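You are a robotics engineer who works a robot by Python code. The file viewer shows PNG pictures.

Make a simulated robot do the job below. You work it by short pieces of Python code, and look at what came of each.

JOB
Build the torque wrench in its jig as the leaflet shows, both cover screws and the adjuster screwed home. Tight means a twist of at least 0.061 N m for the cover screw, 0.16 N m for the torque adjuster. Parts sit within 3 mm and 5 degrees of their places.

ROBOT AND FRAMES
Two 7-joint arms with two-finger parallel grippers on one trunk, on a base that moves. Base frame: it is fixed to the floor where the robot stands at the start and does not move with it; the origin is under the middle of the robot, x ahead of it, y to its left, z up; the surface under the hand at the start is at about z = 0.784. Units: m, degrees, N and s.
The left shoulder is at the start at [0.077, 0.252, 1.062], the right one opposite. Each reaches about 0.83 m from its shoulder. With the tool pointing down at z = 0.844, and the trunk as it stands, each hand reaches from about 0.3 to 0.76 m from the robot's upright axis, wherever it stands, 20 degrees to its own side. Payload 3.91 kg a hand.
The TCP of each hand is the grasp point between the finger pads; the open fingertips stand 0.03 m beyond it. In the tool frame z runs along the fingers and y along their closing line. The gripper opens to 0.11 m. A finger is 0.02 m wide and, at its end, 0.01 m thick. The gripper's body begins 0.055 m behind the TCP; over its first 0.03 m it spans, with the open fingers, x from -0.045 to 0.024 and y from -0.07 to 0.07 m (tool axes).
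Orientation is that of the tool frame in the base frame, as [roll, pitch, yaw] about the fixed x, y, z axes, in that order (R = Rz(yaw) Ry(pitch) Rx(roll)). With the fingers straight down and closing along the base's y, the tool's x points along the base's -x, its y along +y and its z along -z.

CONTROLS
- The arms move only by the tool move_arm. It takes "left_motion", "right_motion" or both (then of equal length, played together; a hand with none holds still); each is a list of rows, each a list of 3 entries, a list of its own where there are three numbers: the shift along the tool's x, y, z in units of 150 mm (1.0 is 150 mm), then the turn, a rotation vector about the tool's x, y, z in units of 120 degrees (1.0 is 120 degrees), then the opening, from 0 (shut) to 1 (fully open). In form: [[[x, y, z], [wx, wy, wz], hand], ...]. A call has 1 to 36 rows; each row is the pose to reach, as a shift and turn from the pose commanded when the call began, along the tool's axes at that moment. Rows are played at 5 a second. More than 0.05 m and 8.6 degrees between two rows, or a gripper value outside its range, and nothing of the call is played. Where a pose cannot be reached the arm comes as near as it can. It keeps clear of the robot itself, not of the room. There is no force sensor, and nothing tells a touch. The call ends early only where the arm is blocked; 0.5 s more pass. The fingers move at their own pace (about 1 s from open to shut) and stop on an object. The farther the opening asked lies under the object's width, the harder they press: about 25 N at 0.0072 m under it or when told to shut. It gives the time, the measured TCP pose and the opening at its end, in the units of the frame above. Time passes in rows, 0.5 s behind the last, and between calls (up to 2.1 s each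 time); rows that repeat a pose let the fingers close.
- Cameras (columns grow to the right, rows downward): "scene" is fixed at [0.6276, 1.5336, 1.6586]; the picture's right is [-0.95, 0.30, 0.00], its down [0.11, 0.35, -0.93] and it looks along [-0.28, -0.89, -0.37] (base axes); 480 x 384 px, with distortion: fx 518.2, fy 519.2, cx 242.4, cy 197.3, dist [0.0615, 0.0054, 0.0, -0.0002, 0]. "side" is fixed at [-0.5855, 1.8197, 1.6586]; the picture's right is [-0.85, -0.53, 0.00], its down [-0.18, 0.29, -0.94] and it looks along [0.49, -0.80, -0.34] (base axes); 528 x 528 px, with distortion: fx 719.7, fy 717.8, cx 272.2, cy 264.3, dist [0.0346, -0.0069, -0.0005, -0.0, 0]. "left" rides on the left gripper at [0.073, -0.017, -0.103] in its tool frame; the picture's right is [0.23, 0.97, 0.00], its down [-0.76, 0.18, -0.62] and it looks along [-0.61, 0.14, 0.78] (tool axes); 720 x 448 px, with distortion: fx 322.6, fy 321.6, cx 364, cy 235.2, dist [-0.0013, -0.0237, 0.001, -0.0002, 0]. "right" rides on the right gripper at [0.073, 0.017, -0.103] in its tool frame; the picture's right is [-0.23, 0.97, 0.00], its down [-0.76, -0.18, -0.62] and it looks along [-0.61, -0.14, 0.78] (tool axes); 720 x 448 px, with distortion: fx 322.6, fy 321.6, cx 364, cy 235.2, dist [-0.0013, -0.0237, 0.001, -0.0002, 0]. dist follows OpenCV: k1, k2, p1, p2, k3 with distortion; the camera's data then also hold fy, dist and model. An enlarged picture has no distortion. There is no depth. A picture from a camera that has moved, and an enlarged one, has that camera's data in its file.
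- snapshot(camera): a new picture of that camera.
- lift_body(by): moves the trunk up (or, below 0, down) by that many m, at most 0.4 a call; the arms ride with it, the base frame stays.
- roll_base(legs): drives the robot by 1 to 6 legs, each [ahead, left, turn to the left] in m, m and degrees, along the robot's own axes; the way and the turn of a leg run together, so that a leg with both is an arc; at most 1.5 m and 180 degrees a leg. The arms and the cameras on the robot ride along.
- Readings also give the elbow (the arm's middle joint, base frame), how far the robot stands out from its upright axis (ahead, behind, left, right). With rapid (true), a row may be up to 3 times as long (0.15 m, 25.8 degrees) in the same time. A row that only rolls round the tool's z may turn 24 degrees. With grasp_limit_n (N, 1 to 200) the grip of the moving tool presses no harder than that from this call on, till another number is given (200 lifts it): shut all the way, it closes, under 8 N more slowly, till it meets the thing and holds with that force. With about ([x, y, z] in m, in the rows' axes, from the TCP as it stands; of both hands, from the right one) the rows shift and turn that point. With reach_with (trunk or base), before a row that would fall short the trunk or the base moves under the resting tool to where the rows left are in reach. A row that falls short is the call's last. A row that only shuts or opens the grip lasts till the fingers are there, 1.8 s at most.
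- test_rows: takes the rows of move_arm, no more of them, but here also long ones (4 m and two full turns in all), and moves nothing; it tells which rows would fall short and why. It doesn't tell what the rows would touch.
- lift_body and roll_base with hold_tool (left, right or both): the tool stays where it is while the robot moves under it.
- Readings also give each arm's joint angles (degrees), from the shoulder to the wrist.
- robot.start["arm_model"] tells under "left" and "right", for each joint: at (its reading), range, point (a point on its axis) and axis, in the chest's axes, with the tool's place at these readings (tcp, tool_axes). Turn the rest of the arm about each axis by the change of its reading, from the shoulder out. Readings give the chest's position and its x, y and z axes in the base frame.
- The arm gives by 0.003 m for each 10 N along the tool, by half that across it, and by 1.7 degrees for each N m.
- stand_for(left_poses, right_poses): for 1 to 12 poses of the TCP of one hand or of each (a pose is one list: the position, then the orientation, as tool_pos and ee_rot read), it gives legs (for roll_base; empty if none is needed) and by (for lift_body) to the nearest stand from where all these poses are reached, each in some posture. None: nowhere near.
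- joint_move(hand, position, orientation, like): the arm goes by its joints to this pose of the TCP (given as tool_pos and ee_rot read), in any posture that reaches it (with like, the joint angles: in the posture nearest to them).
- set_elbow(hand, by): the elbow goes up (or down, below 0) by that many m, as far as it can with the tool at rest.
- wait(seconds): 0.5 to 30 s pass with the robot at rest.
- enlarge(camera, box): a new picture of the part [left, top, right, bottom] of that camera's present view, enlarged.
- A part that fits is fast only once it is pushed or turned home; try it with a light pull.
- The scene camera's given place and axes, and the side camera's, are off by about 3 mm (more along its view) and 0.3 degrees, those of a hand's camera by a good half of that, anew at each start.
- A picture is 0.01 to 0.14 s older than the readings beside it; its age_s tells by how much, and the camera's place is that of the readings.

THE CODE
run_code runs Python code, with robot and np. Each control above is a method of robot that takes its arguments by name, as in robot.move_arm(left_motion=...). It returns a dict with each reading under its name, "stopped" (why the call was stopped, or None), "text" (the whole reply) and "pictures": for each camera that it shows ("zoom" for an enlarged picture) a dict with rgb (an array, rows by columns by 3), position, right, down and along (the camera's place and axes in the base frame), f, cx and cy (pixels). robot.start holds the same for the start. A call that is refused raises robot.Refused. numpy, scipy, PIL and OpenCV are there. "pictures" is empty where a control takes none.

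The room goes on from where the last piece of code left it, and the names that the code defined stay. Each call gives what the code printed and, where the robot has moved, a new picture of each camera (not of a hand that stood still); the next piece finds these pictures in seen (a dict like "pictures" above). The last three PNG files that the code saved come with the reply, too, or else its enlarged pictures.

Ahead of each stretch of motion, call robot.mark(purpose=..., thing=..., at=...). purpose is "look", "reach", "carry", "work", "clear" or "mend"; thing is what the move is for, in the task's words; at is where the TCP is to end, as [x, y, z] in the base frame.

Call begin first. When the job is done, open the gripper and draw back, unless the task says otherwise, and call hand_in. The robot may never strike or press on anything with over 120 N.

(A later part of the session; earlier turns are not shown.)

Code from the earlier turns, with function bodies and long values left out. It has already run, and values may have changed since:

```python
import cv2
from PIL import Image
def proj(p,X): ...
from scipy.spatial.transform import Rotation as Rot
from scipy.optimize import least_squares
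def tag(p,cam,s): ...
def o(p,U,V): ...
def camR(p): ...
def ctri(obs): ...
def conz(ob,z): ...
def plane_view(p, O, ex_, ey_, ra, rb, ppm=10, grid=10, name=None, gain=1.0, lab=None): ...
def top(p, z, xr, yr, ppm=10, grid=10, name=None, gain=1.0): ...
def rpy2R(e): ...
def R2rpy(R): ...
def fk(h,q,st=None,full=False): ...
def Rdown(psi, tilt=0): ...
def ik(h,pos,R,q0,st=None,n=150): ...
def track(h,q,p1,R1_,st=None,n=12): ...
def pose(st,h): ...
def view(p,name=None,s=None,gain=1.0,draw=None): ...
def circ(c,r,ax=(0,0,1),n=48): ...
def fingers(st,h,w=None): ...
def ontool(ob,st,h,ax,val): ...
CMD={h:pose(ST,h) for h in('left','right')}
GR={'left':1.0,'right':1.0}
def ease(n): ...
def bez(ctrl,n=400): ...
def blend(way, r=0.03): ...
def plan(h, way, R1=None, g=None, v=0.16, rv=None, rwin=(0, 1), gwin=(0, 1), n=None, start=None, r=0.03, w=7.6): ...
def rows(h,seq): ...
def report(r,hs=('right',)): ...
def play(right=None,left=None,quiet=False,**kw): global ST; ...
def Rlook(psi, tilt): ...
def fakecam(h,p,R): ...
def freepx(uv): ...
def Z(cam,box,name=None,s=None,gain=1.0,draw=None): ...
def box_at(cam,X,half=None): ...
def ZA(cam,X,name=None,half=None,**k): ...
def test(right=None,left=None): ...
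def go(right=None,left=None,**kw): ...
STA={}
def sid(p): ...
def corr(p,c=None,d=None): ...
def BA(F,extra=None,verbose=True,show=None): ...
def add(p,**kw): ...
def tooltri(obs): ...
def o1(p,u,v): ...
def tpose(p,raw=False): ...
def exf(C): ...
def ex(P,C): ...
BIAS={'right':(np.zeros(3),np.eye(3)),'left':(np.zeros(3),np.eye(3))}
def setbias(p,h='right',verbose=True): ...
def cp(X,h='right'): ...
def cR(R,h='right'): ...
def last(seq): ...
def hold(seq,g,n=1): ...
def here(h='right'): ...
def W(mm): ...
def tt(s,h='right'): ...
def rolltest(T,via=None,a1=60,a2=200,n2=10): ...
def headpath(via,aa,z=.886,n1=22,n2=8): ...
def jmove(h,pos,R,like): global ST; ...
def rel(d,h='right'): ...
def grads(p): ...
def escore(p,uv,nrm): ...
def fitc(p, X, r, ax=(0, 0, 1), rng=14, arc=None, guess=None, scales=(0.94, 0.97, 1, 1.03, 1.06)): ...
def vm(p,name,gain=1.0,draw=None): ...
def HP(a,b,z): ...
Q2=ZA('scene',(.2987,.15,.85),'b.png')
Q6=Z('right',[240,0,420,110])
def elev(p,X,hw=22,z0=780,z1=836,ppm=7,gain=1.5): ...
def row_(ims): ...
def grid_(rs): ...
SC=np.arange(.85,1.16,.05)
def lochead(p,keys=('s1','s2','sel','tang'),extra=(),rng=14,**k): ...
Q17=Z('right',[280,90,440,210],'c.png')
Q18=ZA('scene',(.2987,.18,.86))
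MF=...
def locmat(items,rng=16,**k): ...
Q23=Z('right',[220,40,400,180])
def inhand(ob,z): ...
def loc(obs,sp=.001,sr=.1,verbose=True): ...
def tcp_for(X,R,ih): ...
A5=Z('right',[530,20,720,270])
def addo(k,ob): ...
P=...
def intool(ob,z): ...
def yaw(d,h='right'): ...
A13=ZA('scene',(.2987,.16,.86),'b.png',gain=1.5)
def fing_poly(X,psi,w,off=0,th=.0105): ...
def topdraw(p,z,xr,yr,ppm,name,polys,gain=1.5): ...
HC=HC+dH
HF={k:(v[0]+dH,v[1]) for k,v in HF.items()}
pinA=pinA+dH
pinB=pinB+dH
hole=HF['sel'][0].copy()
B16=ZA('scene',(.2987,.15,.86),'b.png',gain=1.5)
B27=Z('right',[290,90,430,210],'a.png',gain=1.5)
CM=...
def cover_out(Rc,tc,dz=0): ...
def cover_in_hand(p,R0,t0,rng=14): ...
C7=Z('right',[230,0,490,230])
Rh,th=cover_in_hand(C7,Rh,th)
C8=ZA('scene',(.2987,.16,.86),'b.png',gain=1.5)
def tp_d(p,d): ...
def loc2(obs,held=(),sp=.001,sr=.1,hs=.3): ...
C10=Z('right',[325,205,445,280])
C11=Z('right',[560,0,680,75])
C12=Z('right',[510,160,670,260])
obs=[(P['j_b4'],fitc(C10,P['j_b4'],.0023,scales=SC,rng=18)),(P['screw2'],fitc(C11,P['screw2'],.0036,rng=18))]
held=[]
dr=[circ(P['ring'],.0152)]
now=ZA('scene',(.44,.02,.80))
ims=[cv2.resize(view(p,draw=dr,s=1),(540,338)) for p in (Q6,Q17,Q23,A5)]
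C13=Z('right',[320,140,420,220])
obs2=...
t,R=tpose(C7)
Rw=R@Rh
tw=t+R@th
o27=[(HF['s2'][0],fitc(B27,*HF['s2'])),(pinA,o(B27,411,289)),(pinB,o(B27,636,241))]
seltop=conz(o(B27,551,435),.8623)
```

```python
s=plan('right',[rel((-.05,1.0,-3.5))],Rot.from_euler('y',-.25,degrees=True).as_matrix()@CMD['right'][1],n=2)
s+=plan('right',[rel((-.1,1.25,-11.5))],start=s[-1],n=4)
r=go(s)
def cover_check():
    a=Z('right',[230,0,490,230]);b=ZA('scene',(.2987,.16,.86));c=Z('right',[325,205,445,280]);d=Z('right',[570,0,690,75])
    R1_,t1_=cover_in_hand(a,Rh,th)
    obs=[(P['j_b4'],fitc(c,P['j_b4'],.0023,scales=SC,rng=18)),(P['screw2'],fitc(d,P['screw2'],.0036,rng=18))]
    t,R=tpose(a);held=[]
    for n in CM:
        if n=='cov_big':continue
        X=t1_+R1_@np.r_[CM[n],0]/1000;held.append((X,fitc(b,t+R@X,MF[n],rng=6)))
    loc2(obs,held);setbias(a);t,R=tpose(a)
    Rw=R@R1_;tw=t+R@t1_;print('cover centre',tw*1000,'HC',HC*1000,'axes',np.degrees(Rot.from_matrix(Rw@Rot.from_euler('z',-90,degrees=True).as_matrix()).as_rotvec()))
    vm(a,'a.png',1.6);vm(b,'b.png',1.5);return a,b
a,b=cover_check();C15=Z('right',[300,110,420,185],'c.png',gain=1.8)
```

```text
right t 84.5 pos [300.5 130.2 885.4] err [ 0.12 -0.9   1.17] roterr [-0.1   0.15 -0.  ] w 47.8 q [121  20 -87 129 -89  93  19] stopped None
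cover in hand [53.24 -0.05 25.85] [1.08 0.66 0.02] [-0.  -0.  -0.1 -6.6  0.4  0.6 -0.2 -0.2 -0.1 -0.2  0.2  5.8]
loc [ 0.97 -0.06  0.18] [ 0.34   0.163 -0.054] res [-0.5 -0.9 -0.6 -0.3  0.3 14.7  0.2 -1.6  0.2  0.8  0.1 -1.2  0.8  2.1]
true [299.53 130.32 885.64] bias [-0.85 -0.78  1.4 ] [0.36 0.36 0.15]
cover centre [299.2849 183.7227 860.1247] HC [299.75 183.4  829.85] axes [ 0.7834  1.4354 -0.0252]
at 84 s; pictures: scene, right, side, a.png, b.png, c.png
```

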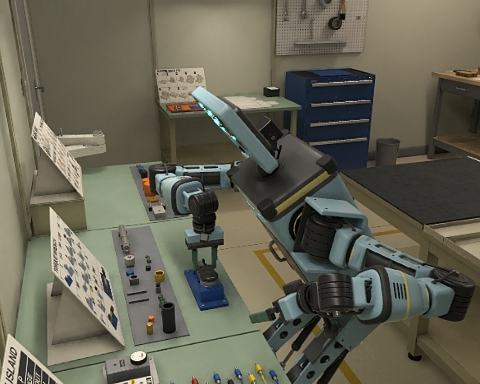

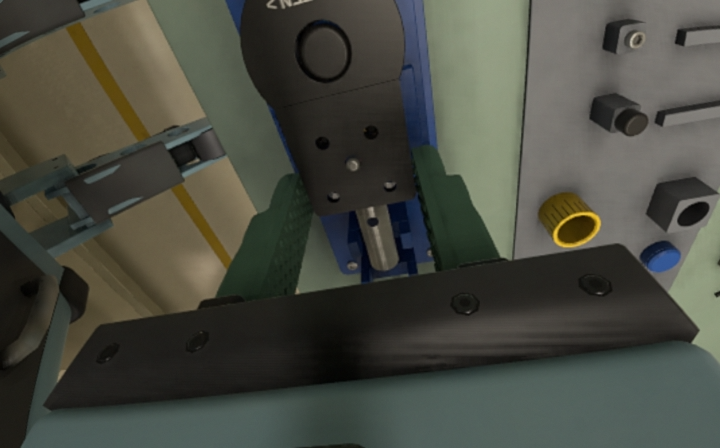

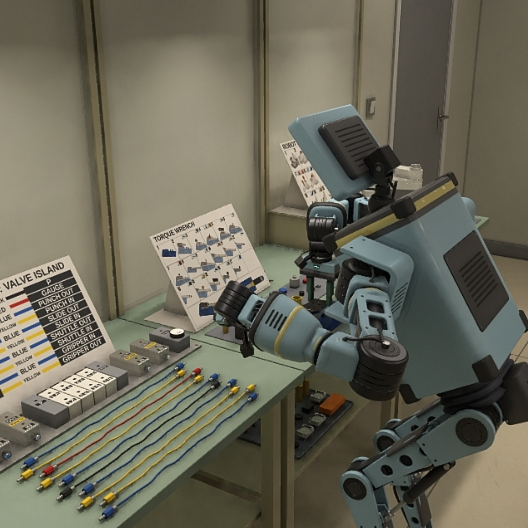

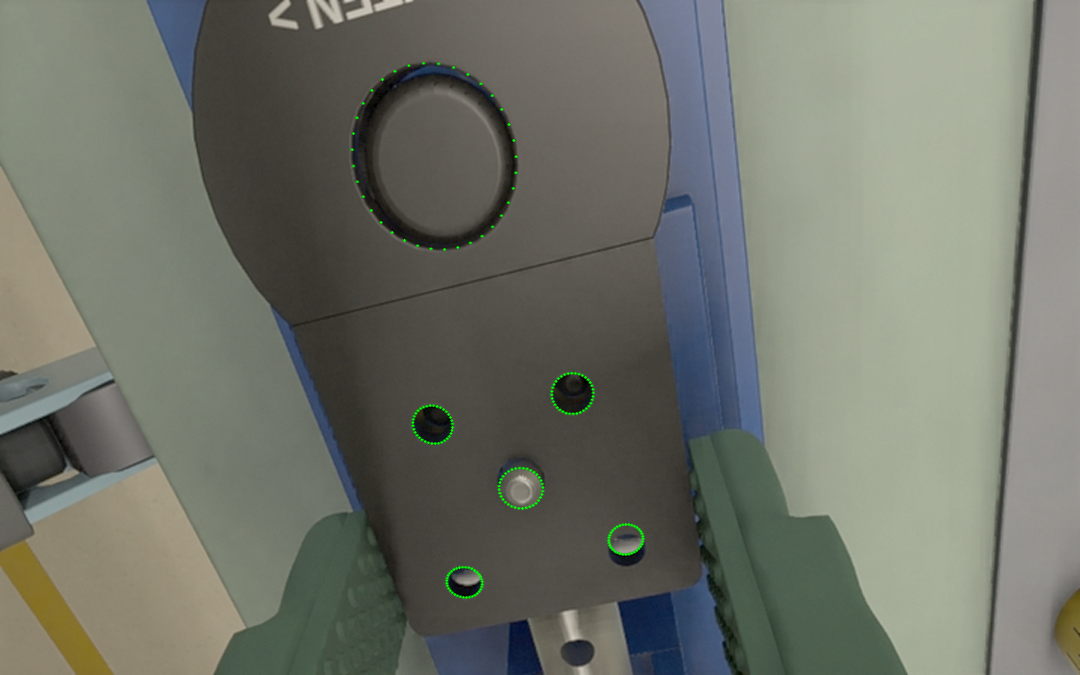

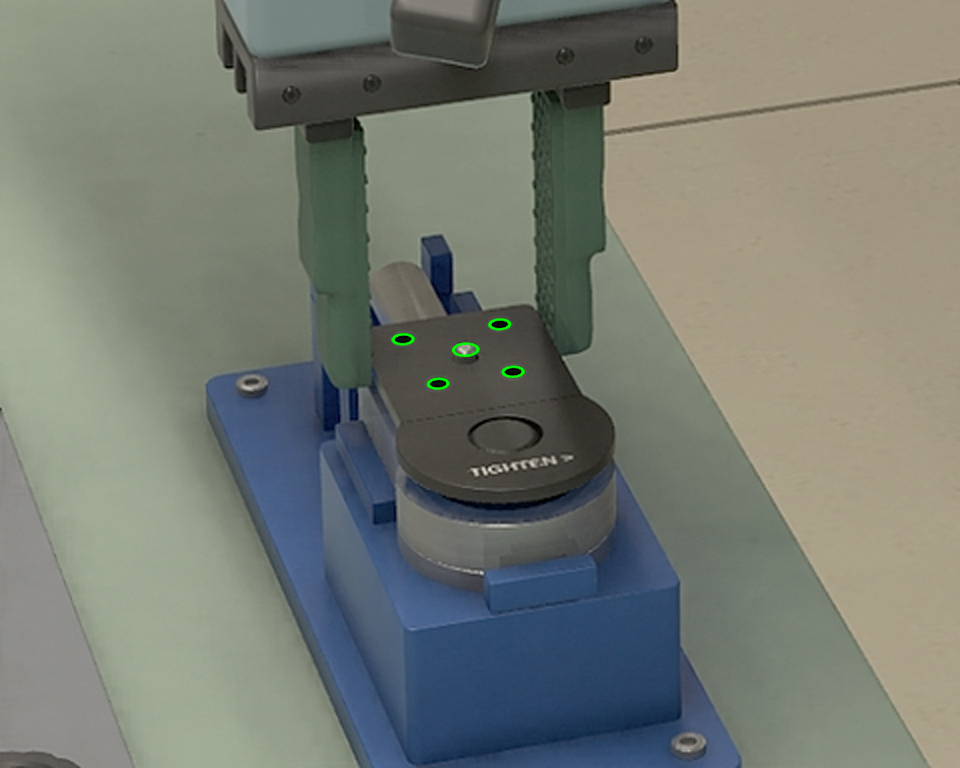

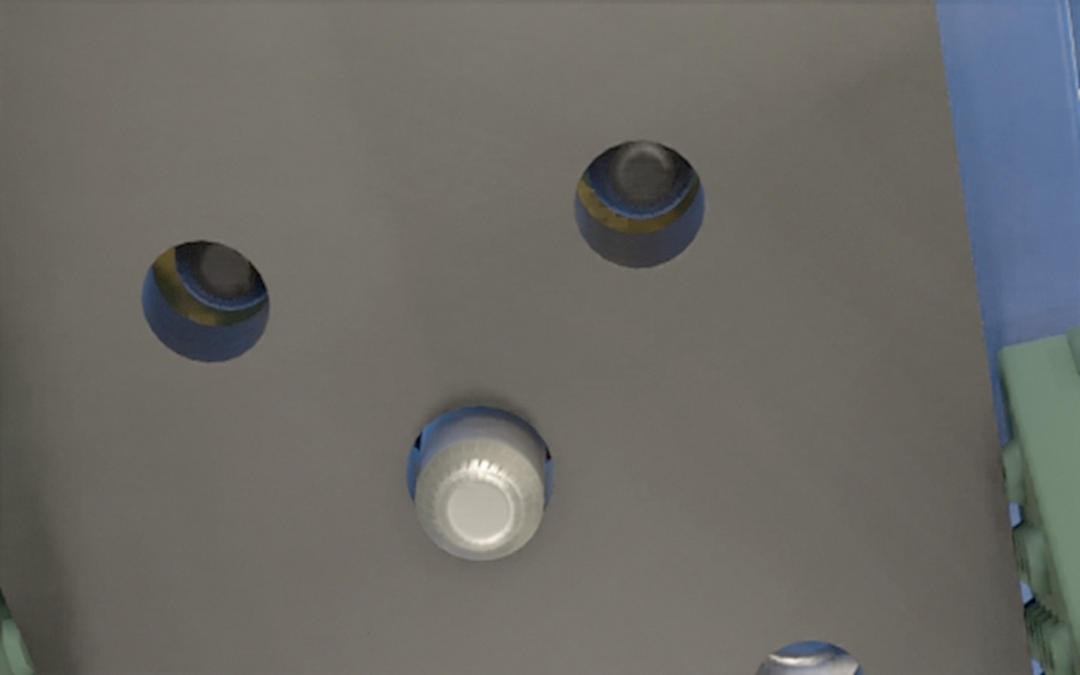

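```python
dd=[]
for hp,pp in(((206,301),(225,268)),((639,204),(644,170))):
    h_=intool(o(C15,*hp),.0259);p_=intool(o(C15,*pp),.0322);dd.append((p_-h_)[:2]*1000);print(dd[-1])
d=np.mean(dd,0);dx,dy=np.clip(d[1],-.6,.6),np.clip(d[0],-.6,.6);print(dx,dy)
s=plan('right',[rel((dx*.8,dy*.8,-2))],n=2)
s+=plan('right',[rel((dx*.8,dy*.8,-7.5))],start=s[-1],n=4)
r=go(s)
C16=Z('right',[230,0,490,230],'a.png',gain=1.6);C17=ZA('scene',(.2987,.16,.86),'b.png',gain=1.5);C18=Z('left',[220,60,340,150],'c.png',gain=1.3)
```

```text
[-1.0273 -0.0604]
[-0.8665  0.1449]
0.04225174433275959 -0.6
right t 85.8 pos [300.  131.3 879.6] err [-0.41  0.68  2.87] roterr [-0.    0.25  0.1 ] w 47.8 q [121  21 -87 129 -90  92  18] stopped None
at 86 s; pictures: scene, right, side, a.png, b.png, c.png
```

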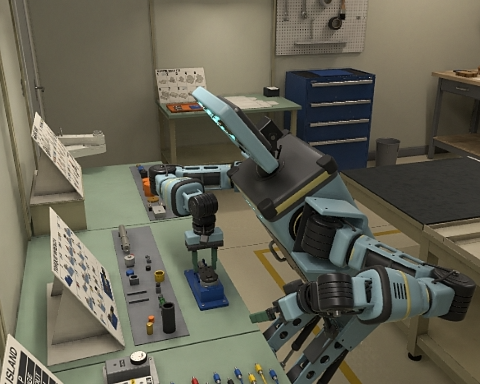

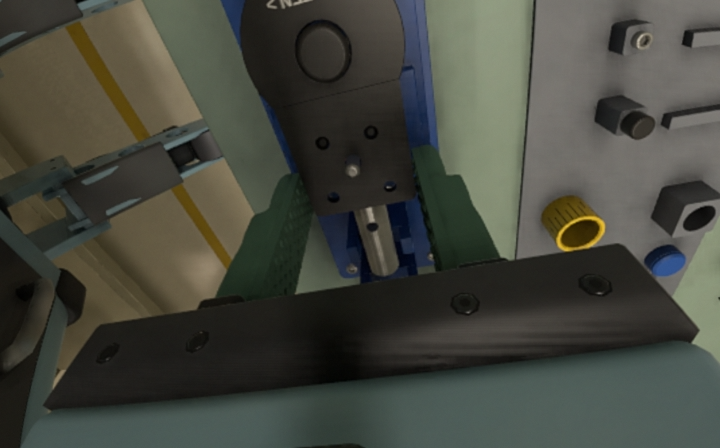

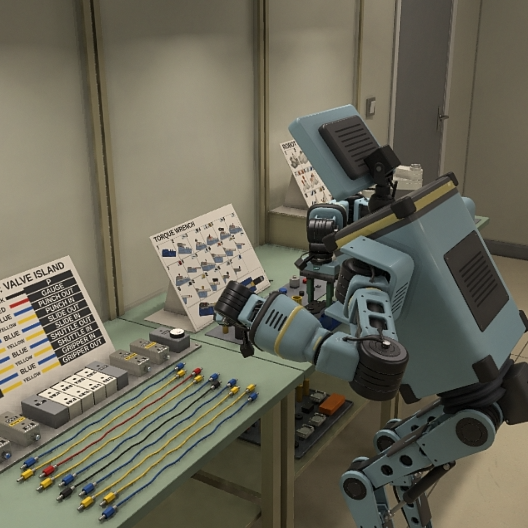

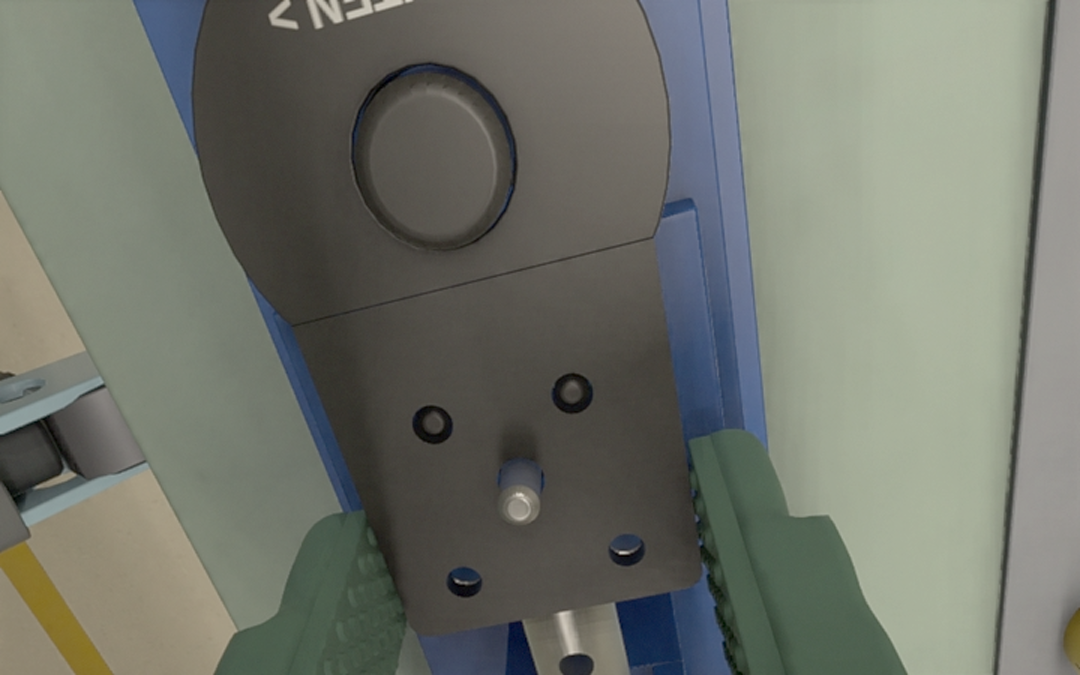

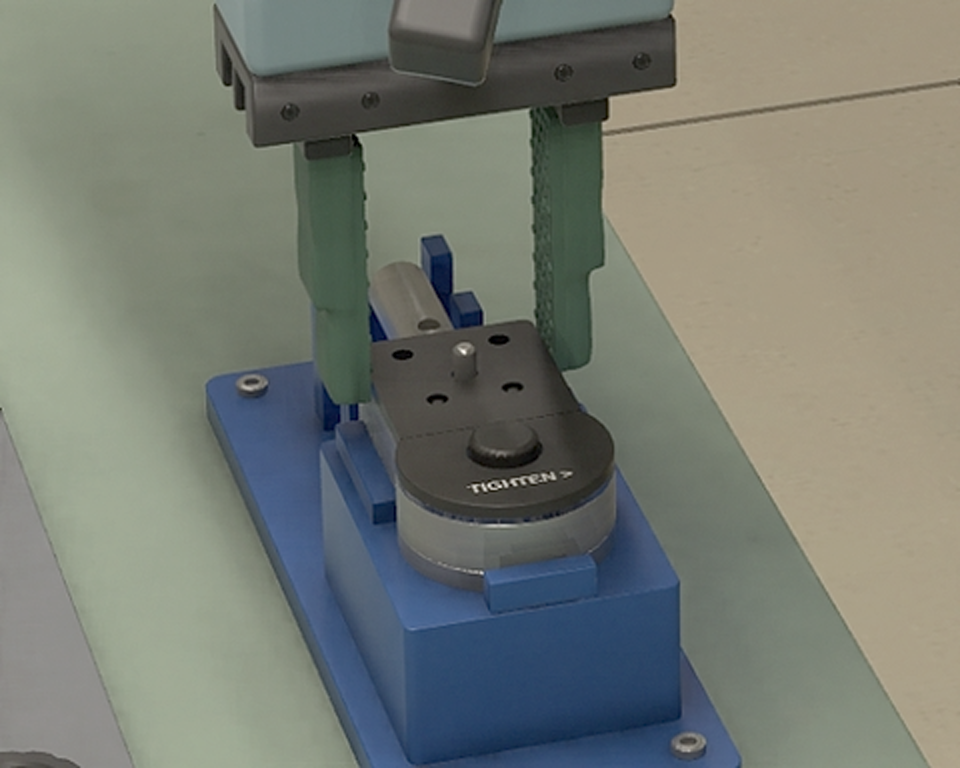

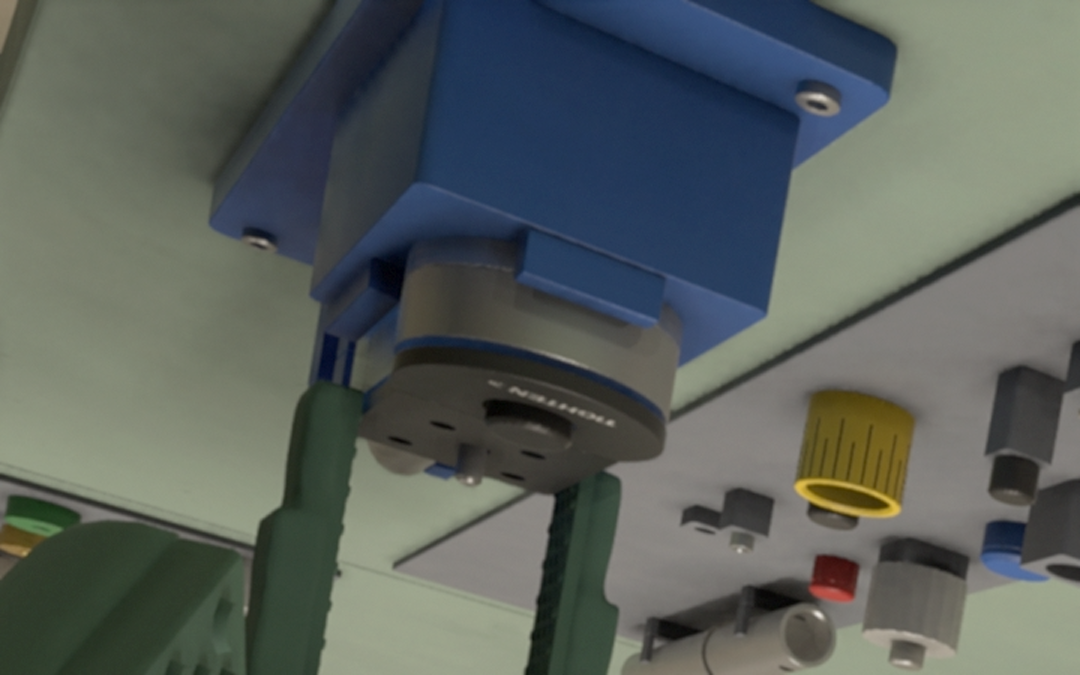

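```python
C19=Z('right',[305,115,405,205],'a.png',gain=2.0)
C20=Z('left',[252,90,302,130],'b.png',gain=1.6)
C21=ZA('scene',(.2997,.15,.855),'c.png',half=18,gain=1.6)
for n in('cov_s1','cov_s2'):
    X=HC+np.array([-CM[n][1],CM[n][0],24])/1000
    ob=fitc(C17,X,.0028,rng=6);print(n,ob[2]-proj(corr(C17),X)[1])
```

```text
cov_s1 -1.375
cov_s2 -1.375
at 86 s; pictures: a.png, b.png, c.png
```

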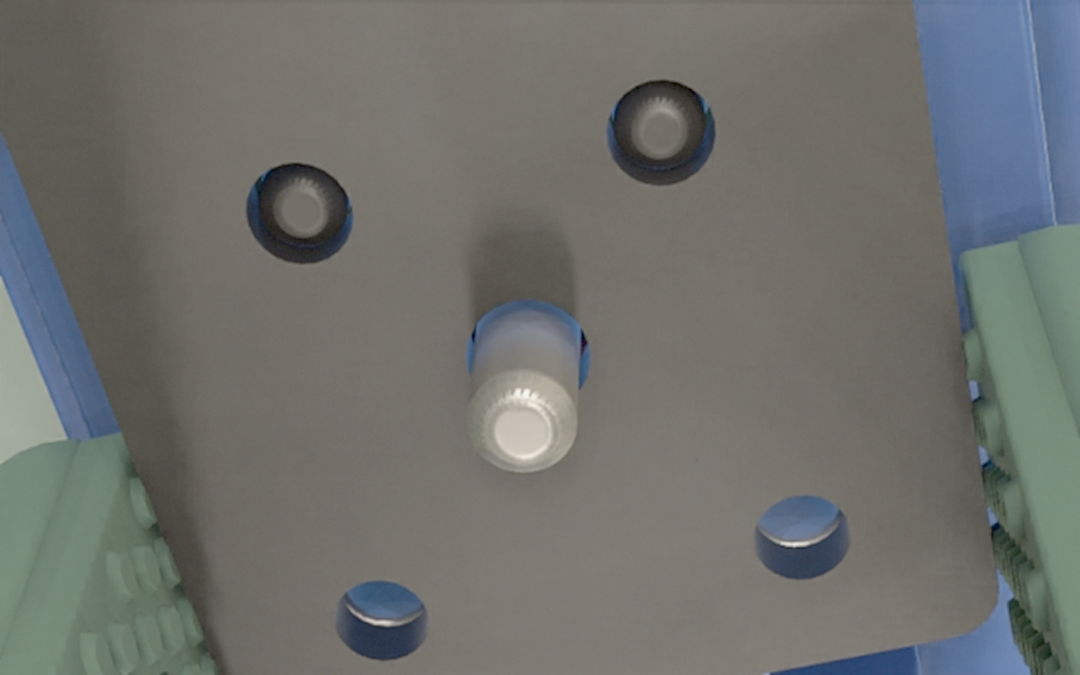

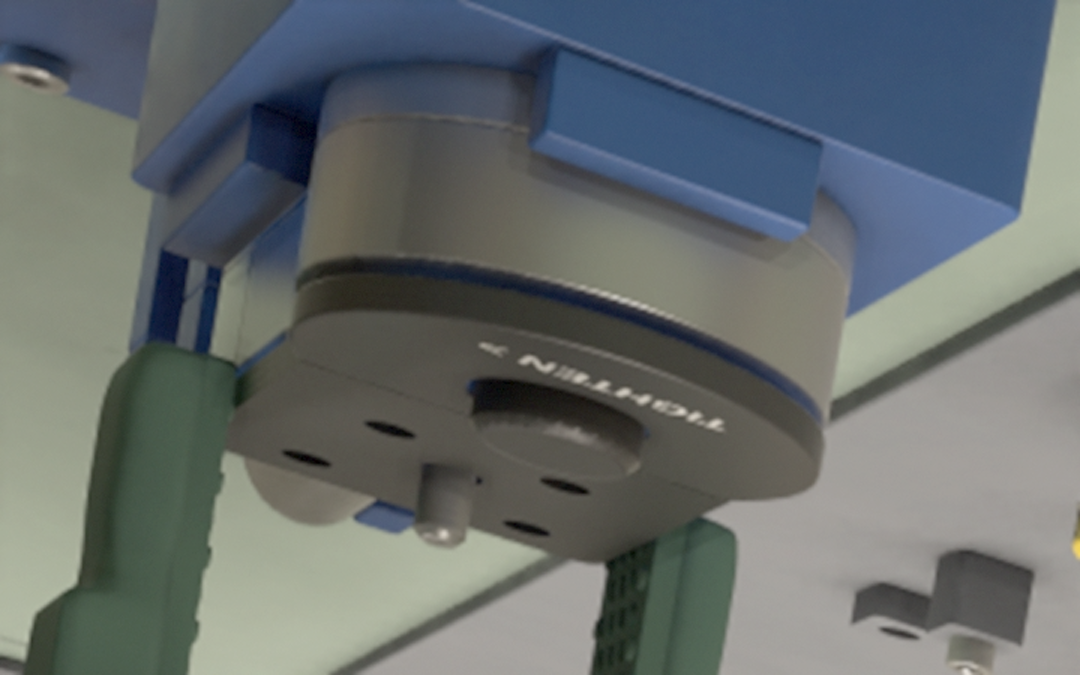

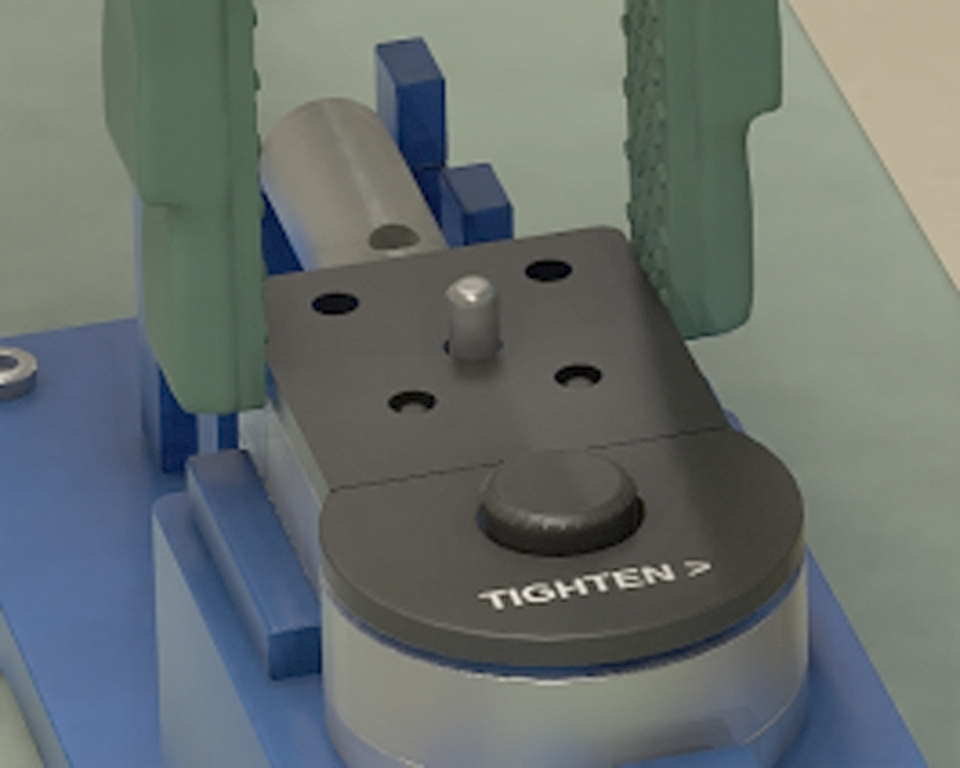

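```python
robot.mark(purpose='clear',thing='cover',at=[.30,.13,.90])
s=plan('right',[rel((0,0,1.2))],n=1)
s+=hold(s,W(54),2)
s+=plan('right',[rel((0,0,18))],start=s[-1],n=3)
r=go(s)
C22=Z('right',[230,0,490,230],'a.png',gain=1.6)
C20=Z('left',[252,90,302,130],'b.png',gain=1.6)
C21=ZA('scene',(.2997,.15,.855),'c.png',half=18,gain=1.6);C23=ZA('scene',(.2987,.16,.86))
for n in('cov_s1','cov_s2'):
    X=HC+np.array([-CM[n][1],CM[n][0],24])/1000
    ob=fitc(C23,X,.0028,rng=6);print(n,np.array(ob[1:])-proj(corr(C23),X))
```

```text
right t 87.5 pos [299.8 131.1 894.6] err [-0.61  0.48 -0.13] roterr [-0.2  -0.05  0.1 ] w 53.8 q [122  20 -86 129 -88  94  19] stopped None
cov_s1 [0.25  0.125]
cov_s2 [0.125 0.25 ]
at 88 s; pictures: scene, right, side, a.png, b.png, c.png
```

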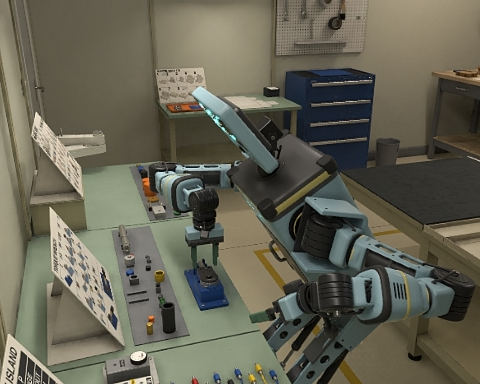

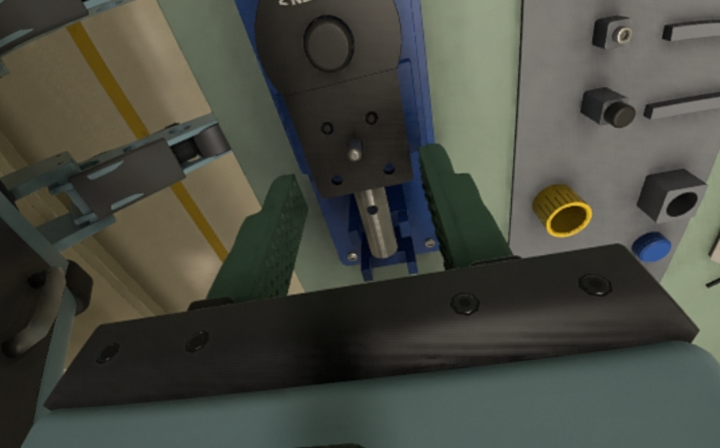

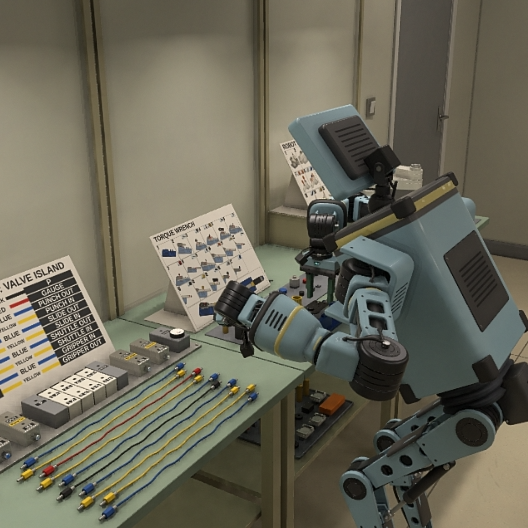

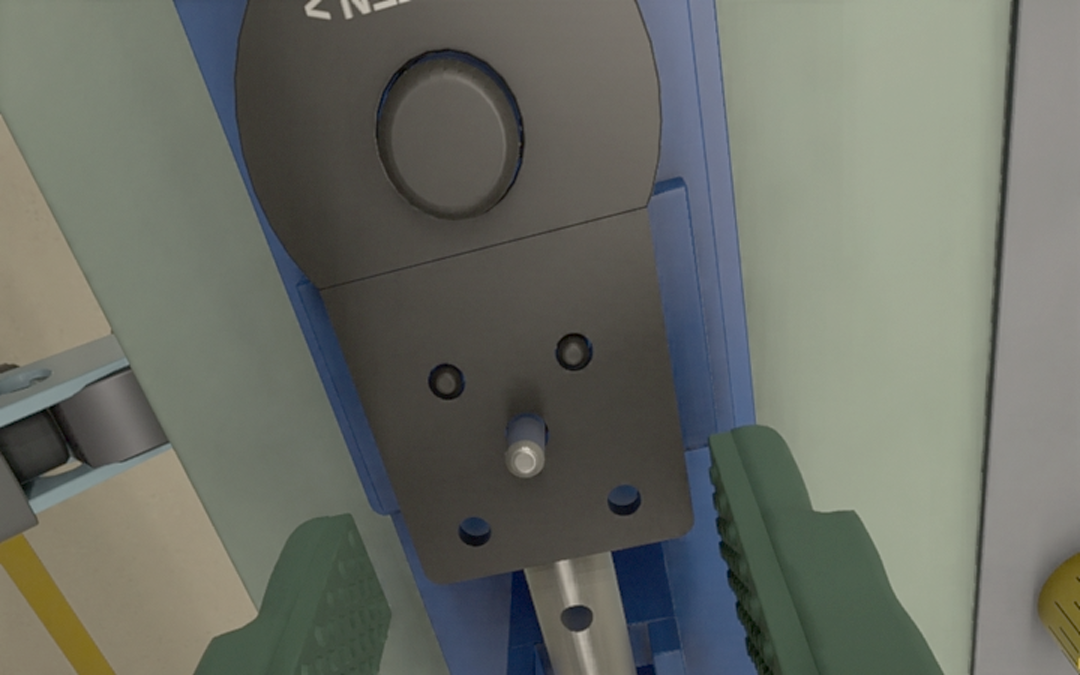

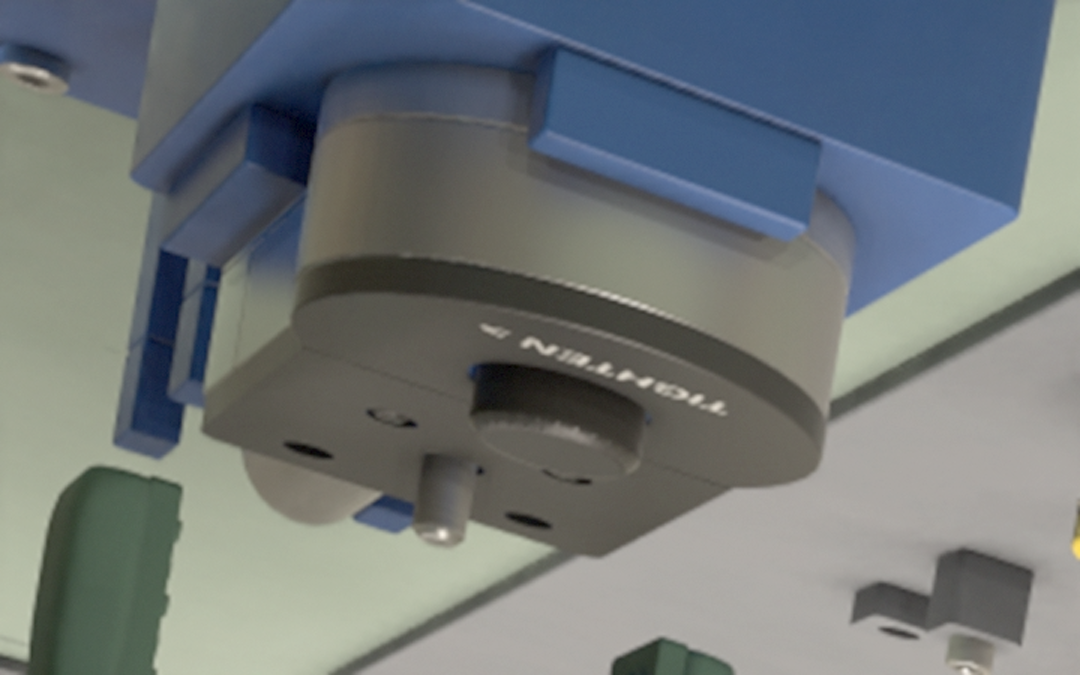

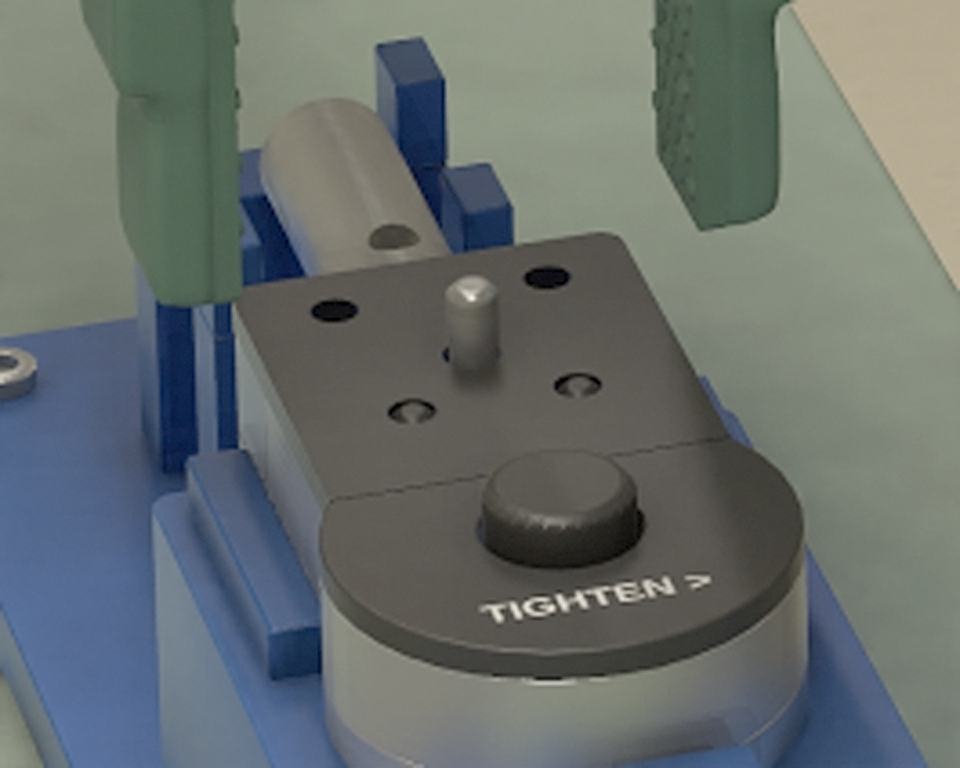

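```python
BIAS['right']=(np.array([-.0011,.0001,.0005]),np.eye(3))
Rg=Rdown(222);G=tcp_for(P['screw2'],Rg,[.005,0,.0264]);print(G)
robot.mark(purpose='reach',thing='cover screw',at=list(G))
s=plan('right',[rel((20,3,10)),cp(G+[-.02,0,.08]),cp(G+[0,0,.06]),cp(G+[0,0,.022])],rv=[0,0,np.radians(132)],g=W(14),v=.15,r=.03,rwin=(0,.92),gwin=(.15,.8))
s+=plan('right',[cp(G+[0,0,.014])],start=s[-1],n=3)
r=go(s)
D5=Z('right',[300,110,420,200],'a.png',gain=1.5);D6=Z('right',[190,0,430,150],'b.png',gain=1.5)
```

```text
[0.4497 0.153  0.8286]
right t 92.7 pos [449.6 151.7 843.1] err [-1.17 -1.17  0.97] roterr [-0.18 -0.03  0.  ] w 14.1 q [ 116   16  -88   98  -96   91 -141] stopped None
at 93 s; pictures: scene, right, side, a.png, b.png
```

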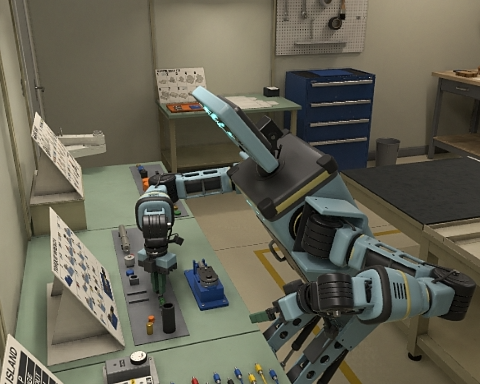

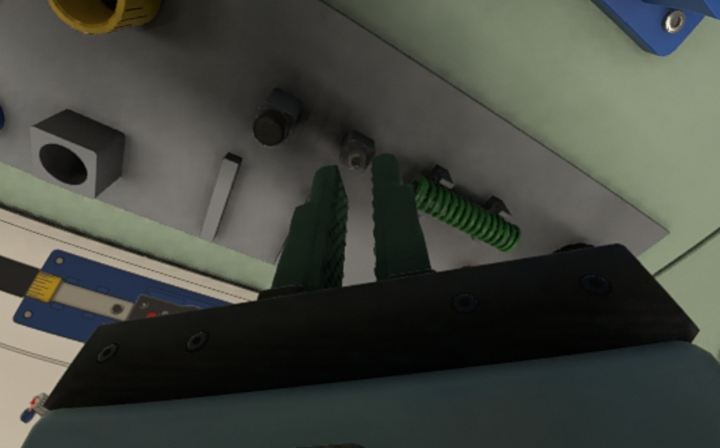

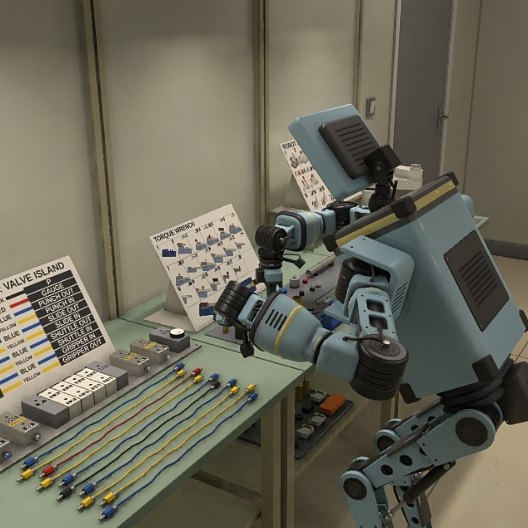

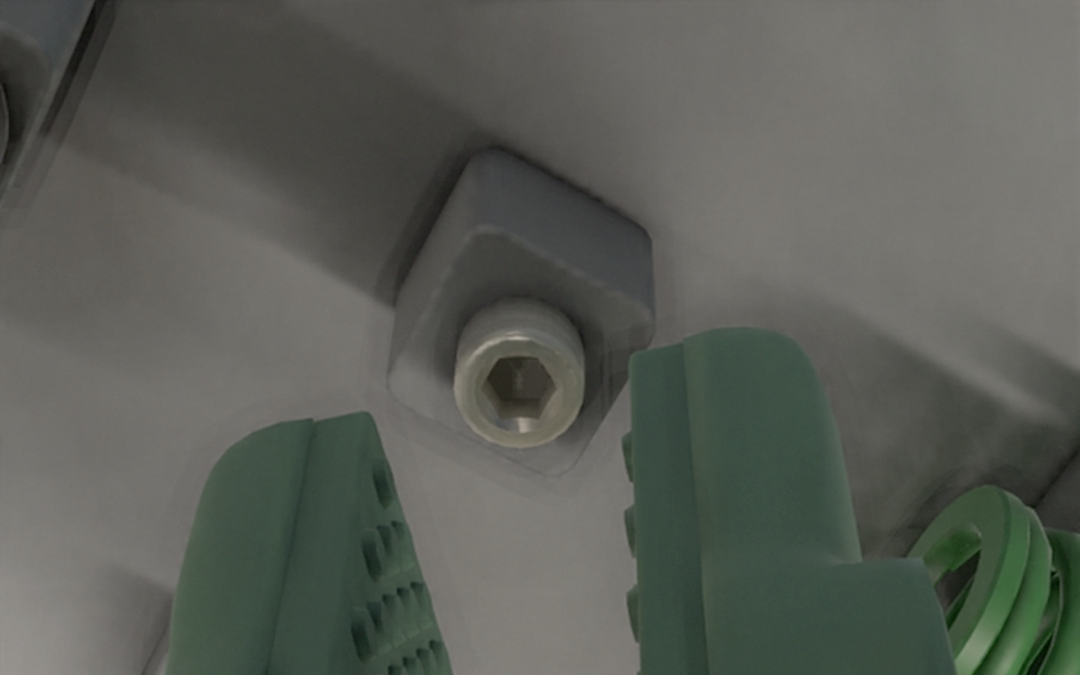

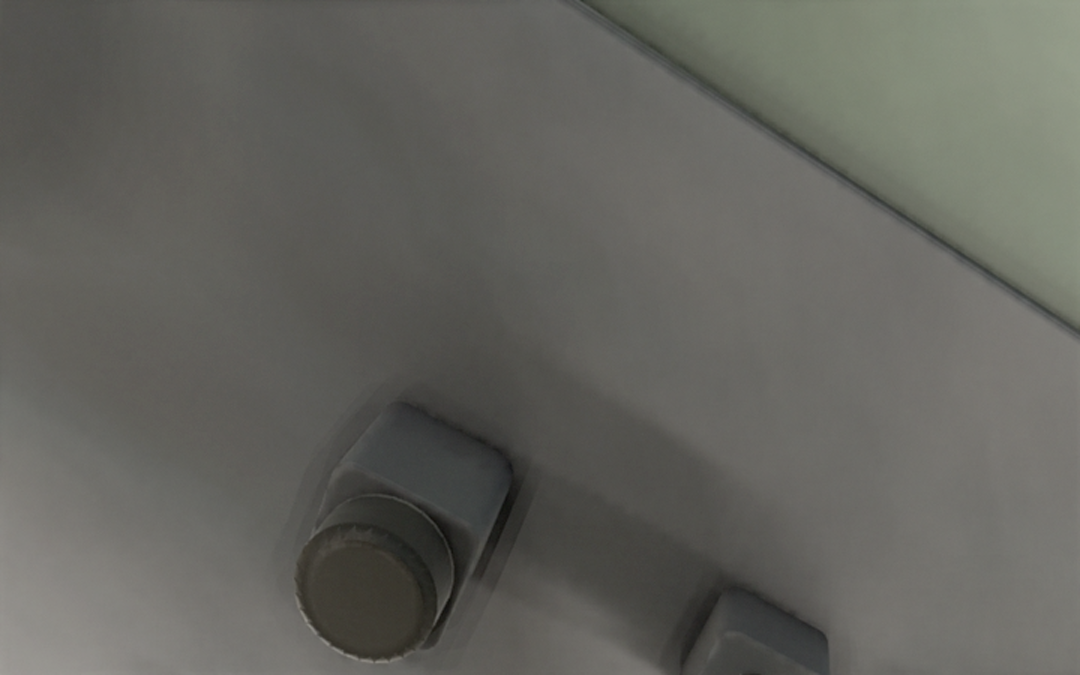

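```python
D7=Z('right',[600,0,720,75]);D8=Z('right',[0,100,160,210])
MF['pin']=.0049
gs=ctri([fitc(now,[.511,.0295,.8075],.0098,rng=8),fitc(A5,[.511,.0295,.8075],.0098,rng=8),fitc(D8,[.511,.0295,.8075],.0098,rng=16)]);print(gs,D8['lastfit']);P['gstand']=gs[0];MF['gstand']=.0098
obs=[(P['screw2'],fitc(D5,P['screw2'],.0036,rng=18)),(P['pin'],fitc(D6,P['pin'],.0049,rng=12)),(P['j_b2'],fitc(D7,P['j_b2'],.0023,scales=SC,rng=25))]
loc(obs);setbias(D5);vm(D5,'a.png',1.5);vm(D6,'b.png',1.5);vm(D7,'c.png')
X=conz(obs[0][1],P['screw2'][2]);print(X)
```

```text
(array([0.5113, 0.0294, 0.8074]), [0.21, 0.28, 0.44]) (5.19, 10.39, array([-1.9,  4. ]))
loc [-0.85  0.08 -0.7 ] [ 0.057  0.007 -0.139] res px [-1.1  0.8  1.7 -2.8  0.1  0.1]
true [448.85 152.7  842.06] bias [-1.92 -0.17 -0.07] [-0.29  0.05 -0.05]
[0.4458 0.1497 0.8022]
at 93 s; pictures: a.png, b.png, c.png
```

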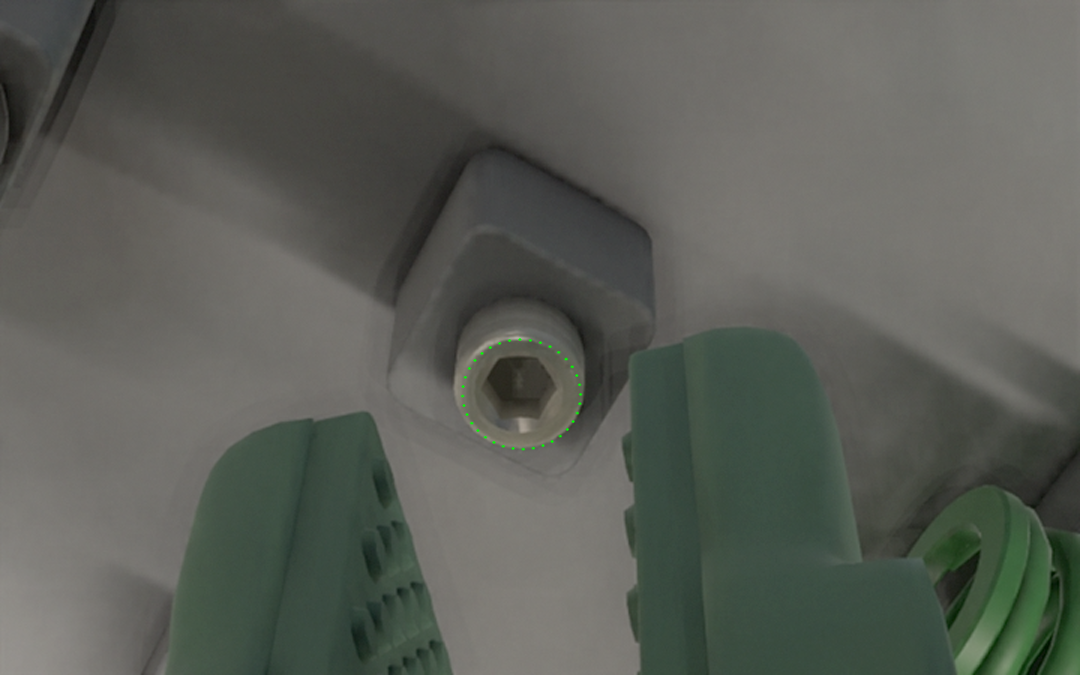

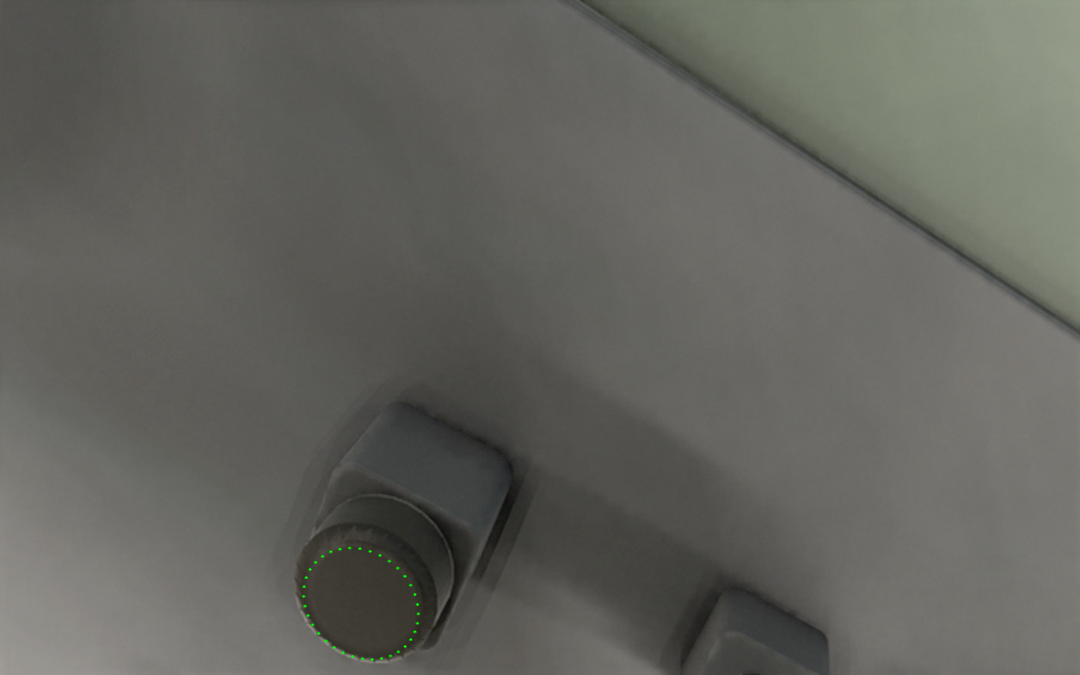

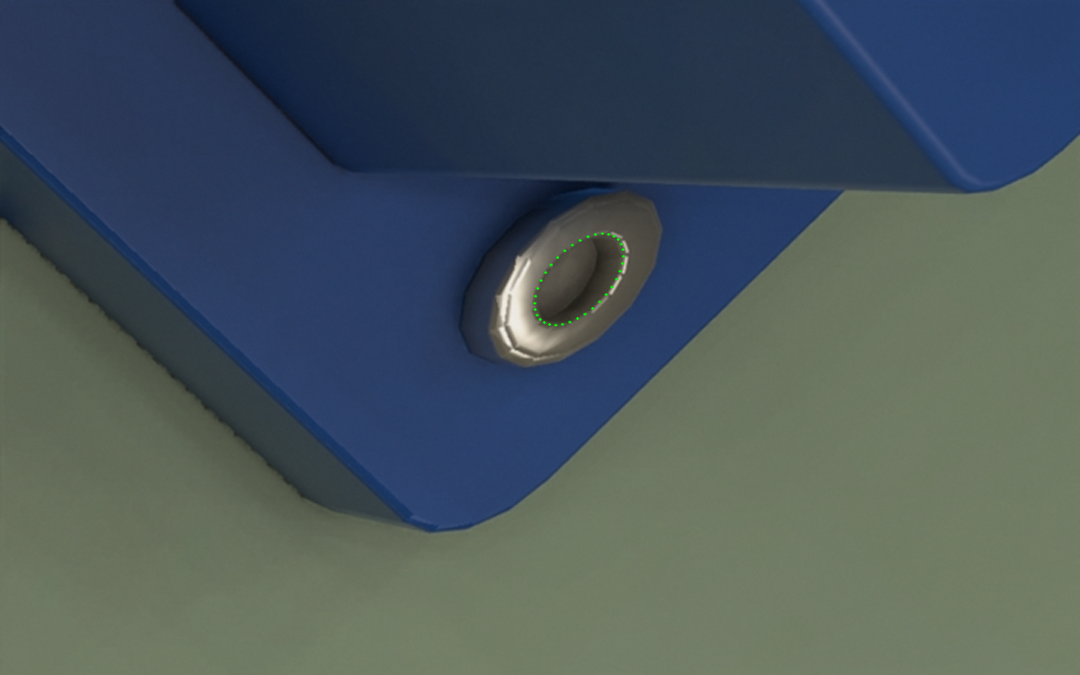

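```python
import inspect
print(G,X,BIAS)
print(CMD,GR)
print({k:np.round(np.array(v)*1000,1) if not isinstance(v,dict) else v for k,v in P.items()})
print(MF)
print(HF)
print(SC)
```

```text
[0.4497 0.153  0.8286] [0.4458 0.1497 0.8022] {'right': (array([-0.0019, -0.0002, -0.0001]), array([[ 1.    ,  0.0009,  0.0009],
       [-0.0009,  1.    ,  0.0051],
       [-0.0009, -0.0051,  1.    ]])), 'left': (array([0., 0., 0.]), array([[1., 0., 0.],
       [0., 1., 0.],
       [0., 0., 1.]]))}
{'left': (array([0.2427, 0.5921, 0.99  ]), array([[-0.2333,  0.9135,  0.3332],
       [ 0.524 ,  0.4067, -0.7483],
       [-0.8192,  0.    , -0.5736]])), 'right': (array([0.4508, 0.1529, 0.8421]), array([[-0.7431, -0.6691, -0.0029],
       [-0.6691,  0.7431,  0.0032],
       [ 0.    ,  0.0044, -1.    ]]))} {'left': 1.0, 'right': np.float64(0.12727272727272726)}
{'screw1': array([446. , -94.2, 802.2]), 'screw2': array([446. , 149.6, 802.2]), 'pawl1': array([466.6,  53.7, 796.9]), 'pawl2': array([467.1, 153.2, 796.8]), 'pin': array([446. , 109.5, 815.5]), 'gear': array([510.8,  29.4, 830.6]), 'cov_big': array([516.2, 182.9, 791. ]), 'cov_sel': array([517.9, 141.3, 796.7]), 'cov_p1': array([507.5, 151.8, 795.4]), 'cov_p2': array([527.5, 152.6, 795.3]), 'cov_s1': array([505.5, 125.9, 798.7]), 'cov_s2': array([531.5, 127. , 798.6]), 'ring': array([429.7,  36.3, 809.8]), 'puck': array([455.8, -41.6, 797.4]), 'adj': array([511. , -90.9, 824. ]), 'knob': array([ 499.5, -142. ,  796.4]), 'sel': array([ 446.1, -134.1,  816.7]), 'roller': array([490.3, 259.1, 799.4]), 'plunger': array([502.1, 312.6, 815.4]), 'grip': array([448.5, 313.7, 863.8]), 'tubehole': array([ 510.1, -201.8,  815.5]), 'h_s1': array([ 428. , -272.4,  803.8]), 'h_s2': array([ 453.9, -273. ,  803.8]), 'h_pin1': array([ 430.3, -298.3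,  807.5]), 'h_pin2': array([ 450.3, -298.9,  807.1]), 'h_tanghole': array([ 441.6, -247.7,  802.2]), 'j_hole': array([298.9, 183.6, 830.2]), 'j_b1': array([265.9, 233.7, 792.9]), 'j_b2': array([332. , 233.6, 792.9]), 'j_b3': array([332.1,  20.6, 792.9]), 'matc': array([398.9, 350.1, 783.2]), 'h_floor': array([ 439.7, -330.1,  788.3]), 'h_sel': array([ 440.5, -288. ,  789.3]), 'j_b4': array([266.1,  20.6, 792.9]), 'r_end_a': array([285.4, 212. , 838.4]), 'rn_a': array([274. , 168. , 837.2]), 'rf_b': array([323.7, 126.1, 836.9]), 'Hs1': array([312.1, 126.1, 849.8]), 'Hs2': array([286. , 126.2, 849.9]), 'Htang': array([299. , 100.9, 848. ]), 'Hsel': array([299.1, 141.2, 835.9]), 'Hring': array([299.1, 183.3, 849.8]), 'HpinA': array([288.9, 152.5, 853.7]), 'HpinB': array([309.1, 151.7, 853.1]), 'gstand': array([511.3,  29.4, 807.4])}
{'cov_sel': 0.0034, 'cov_p1': 0.0027, 'cov_p2': 0.0027, 'cov_s1': 0.0028, 'cov_s2': 0.0028, 'screw1': 0.0036, 'screw2': 0.0036, 'pawl1': 0.00355, 'pawl2': 0.00355, 'ring': 0.0152, 'knob': 0.0073, 'tubehole': 0.0034, 'sel': 0.0015, 'pin': 0.0049, 'gstand': 0.0098}
{'s1': (array([0.3128, 0.1262, 0.8498]), 0.0028), 's2': (array([0.2867, 0.1263, 0.8499]), 0.0028), 'sel': (array([0.2998, 0.1413, 0.8359]), 0.0033), 'tang': (array([0.2997, 0.101 , 0.848 ]), 0.003), 'ring': (array([0.2998, 0.1834, 0.8498]), 0.02765)}
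[0.85 0.9  0.95 1.   1.05 1.1  1.15]
at 93 s; pictures: none, as the robot has not moved
```

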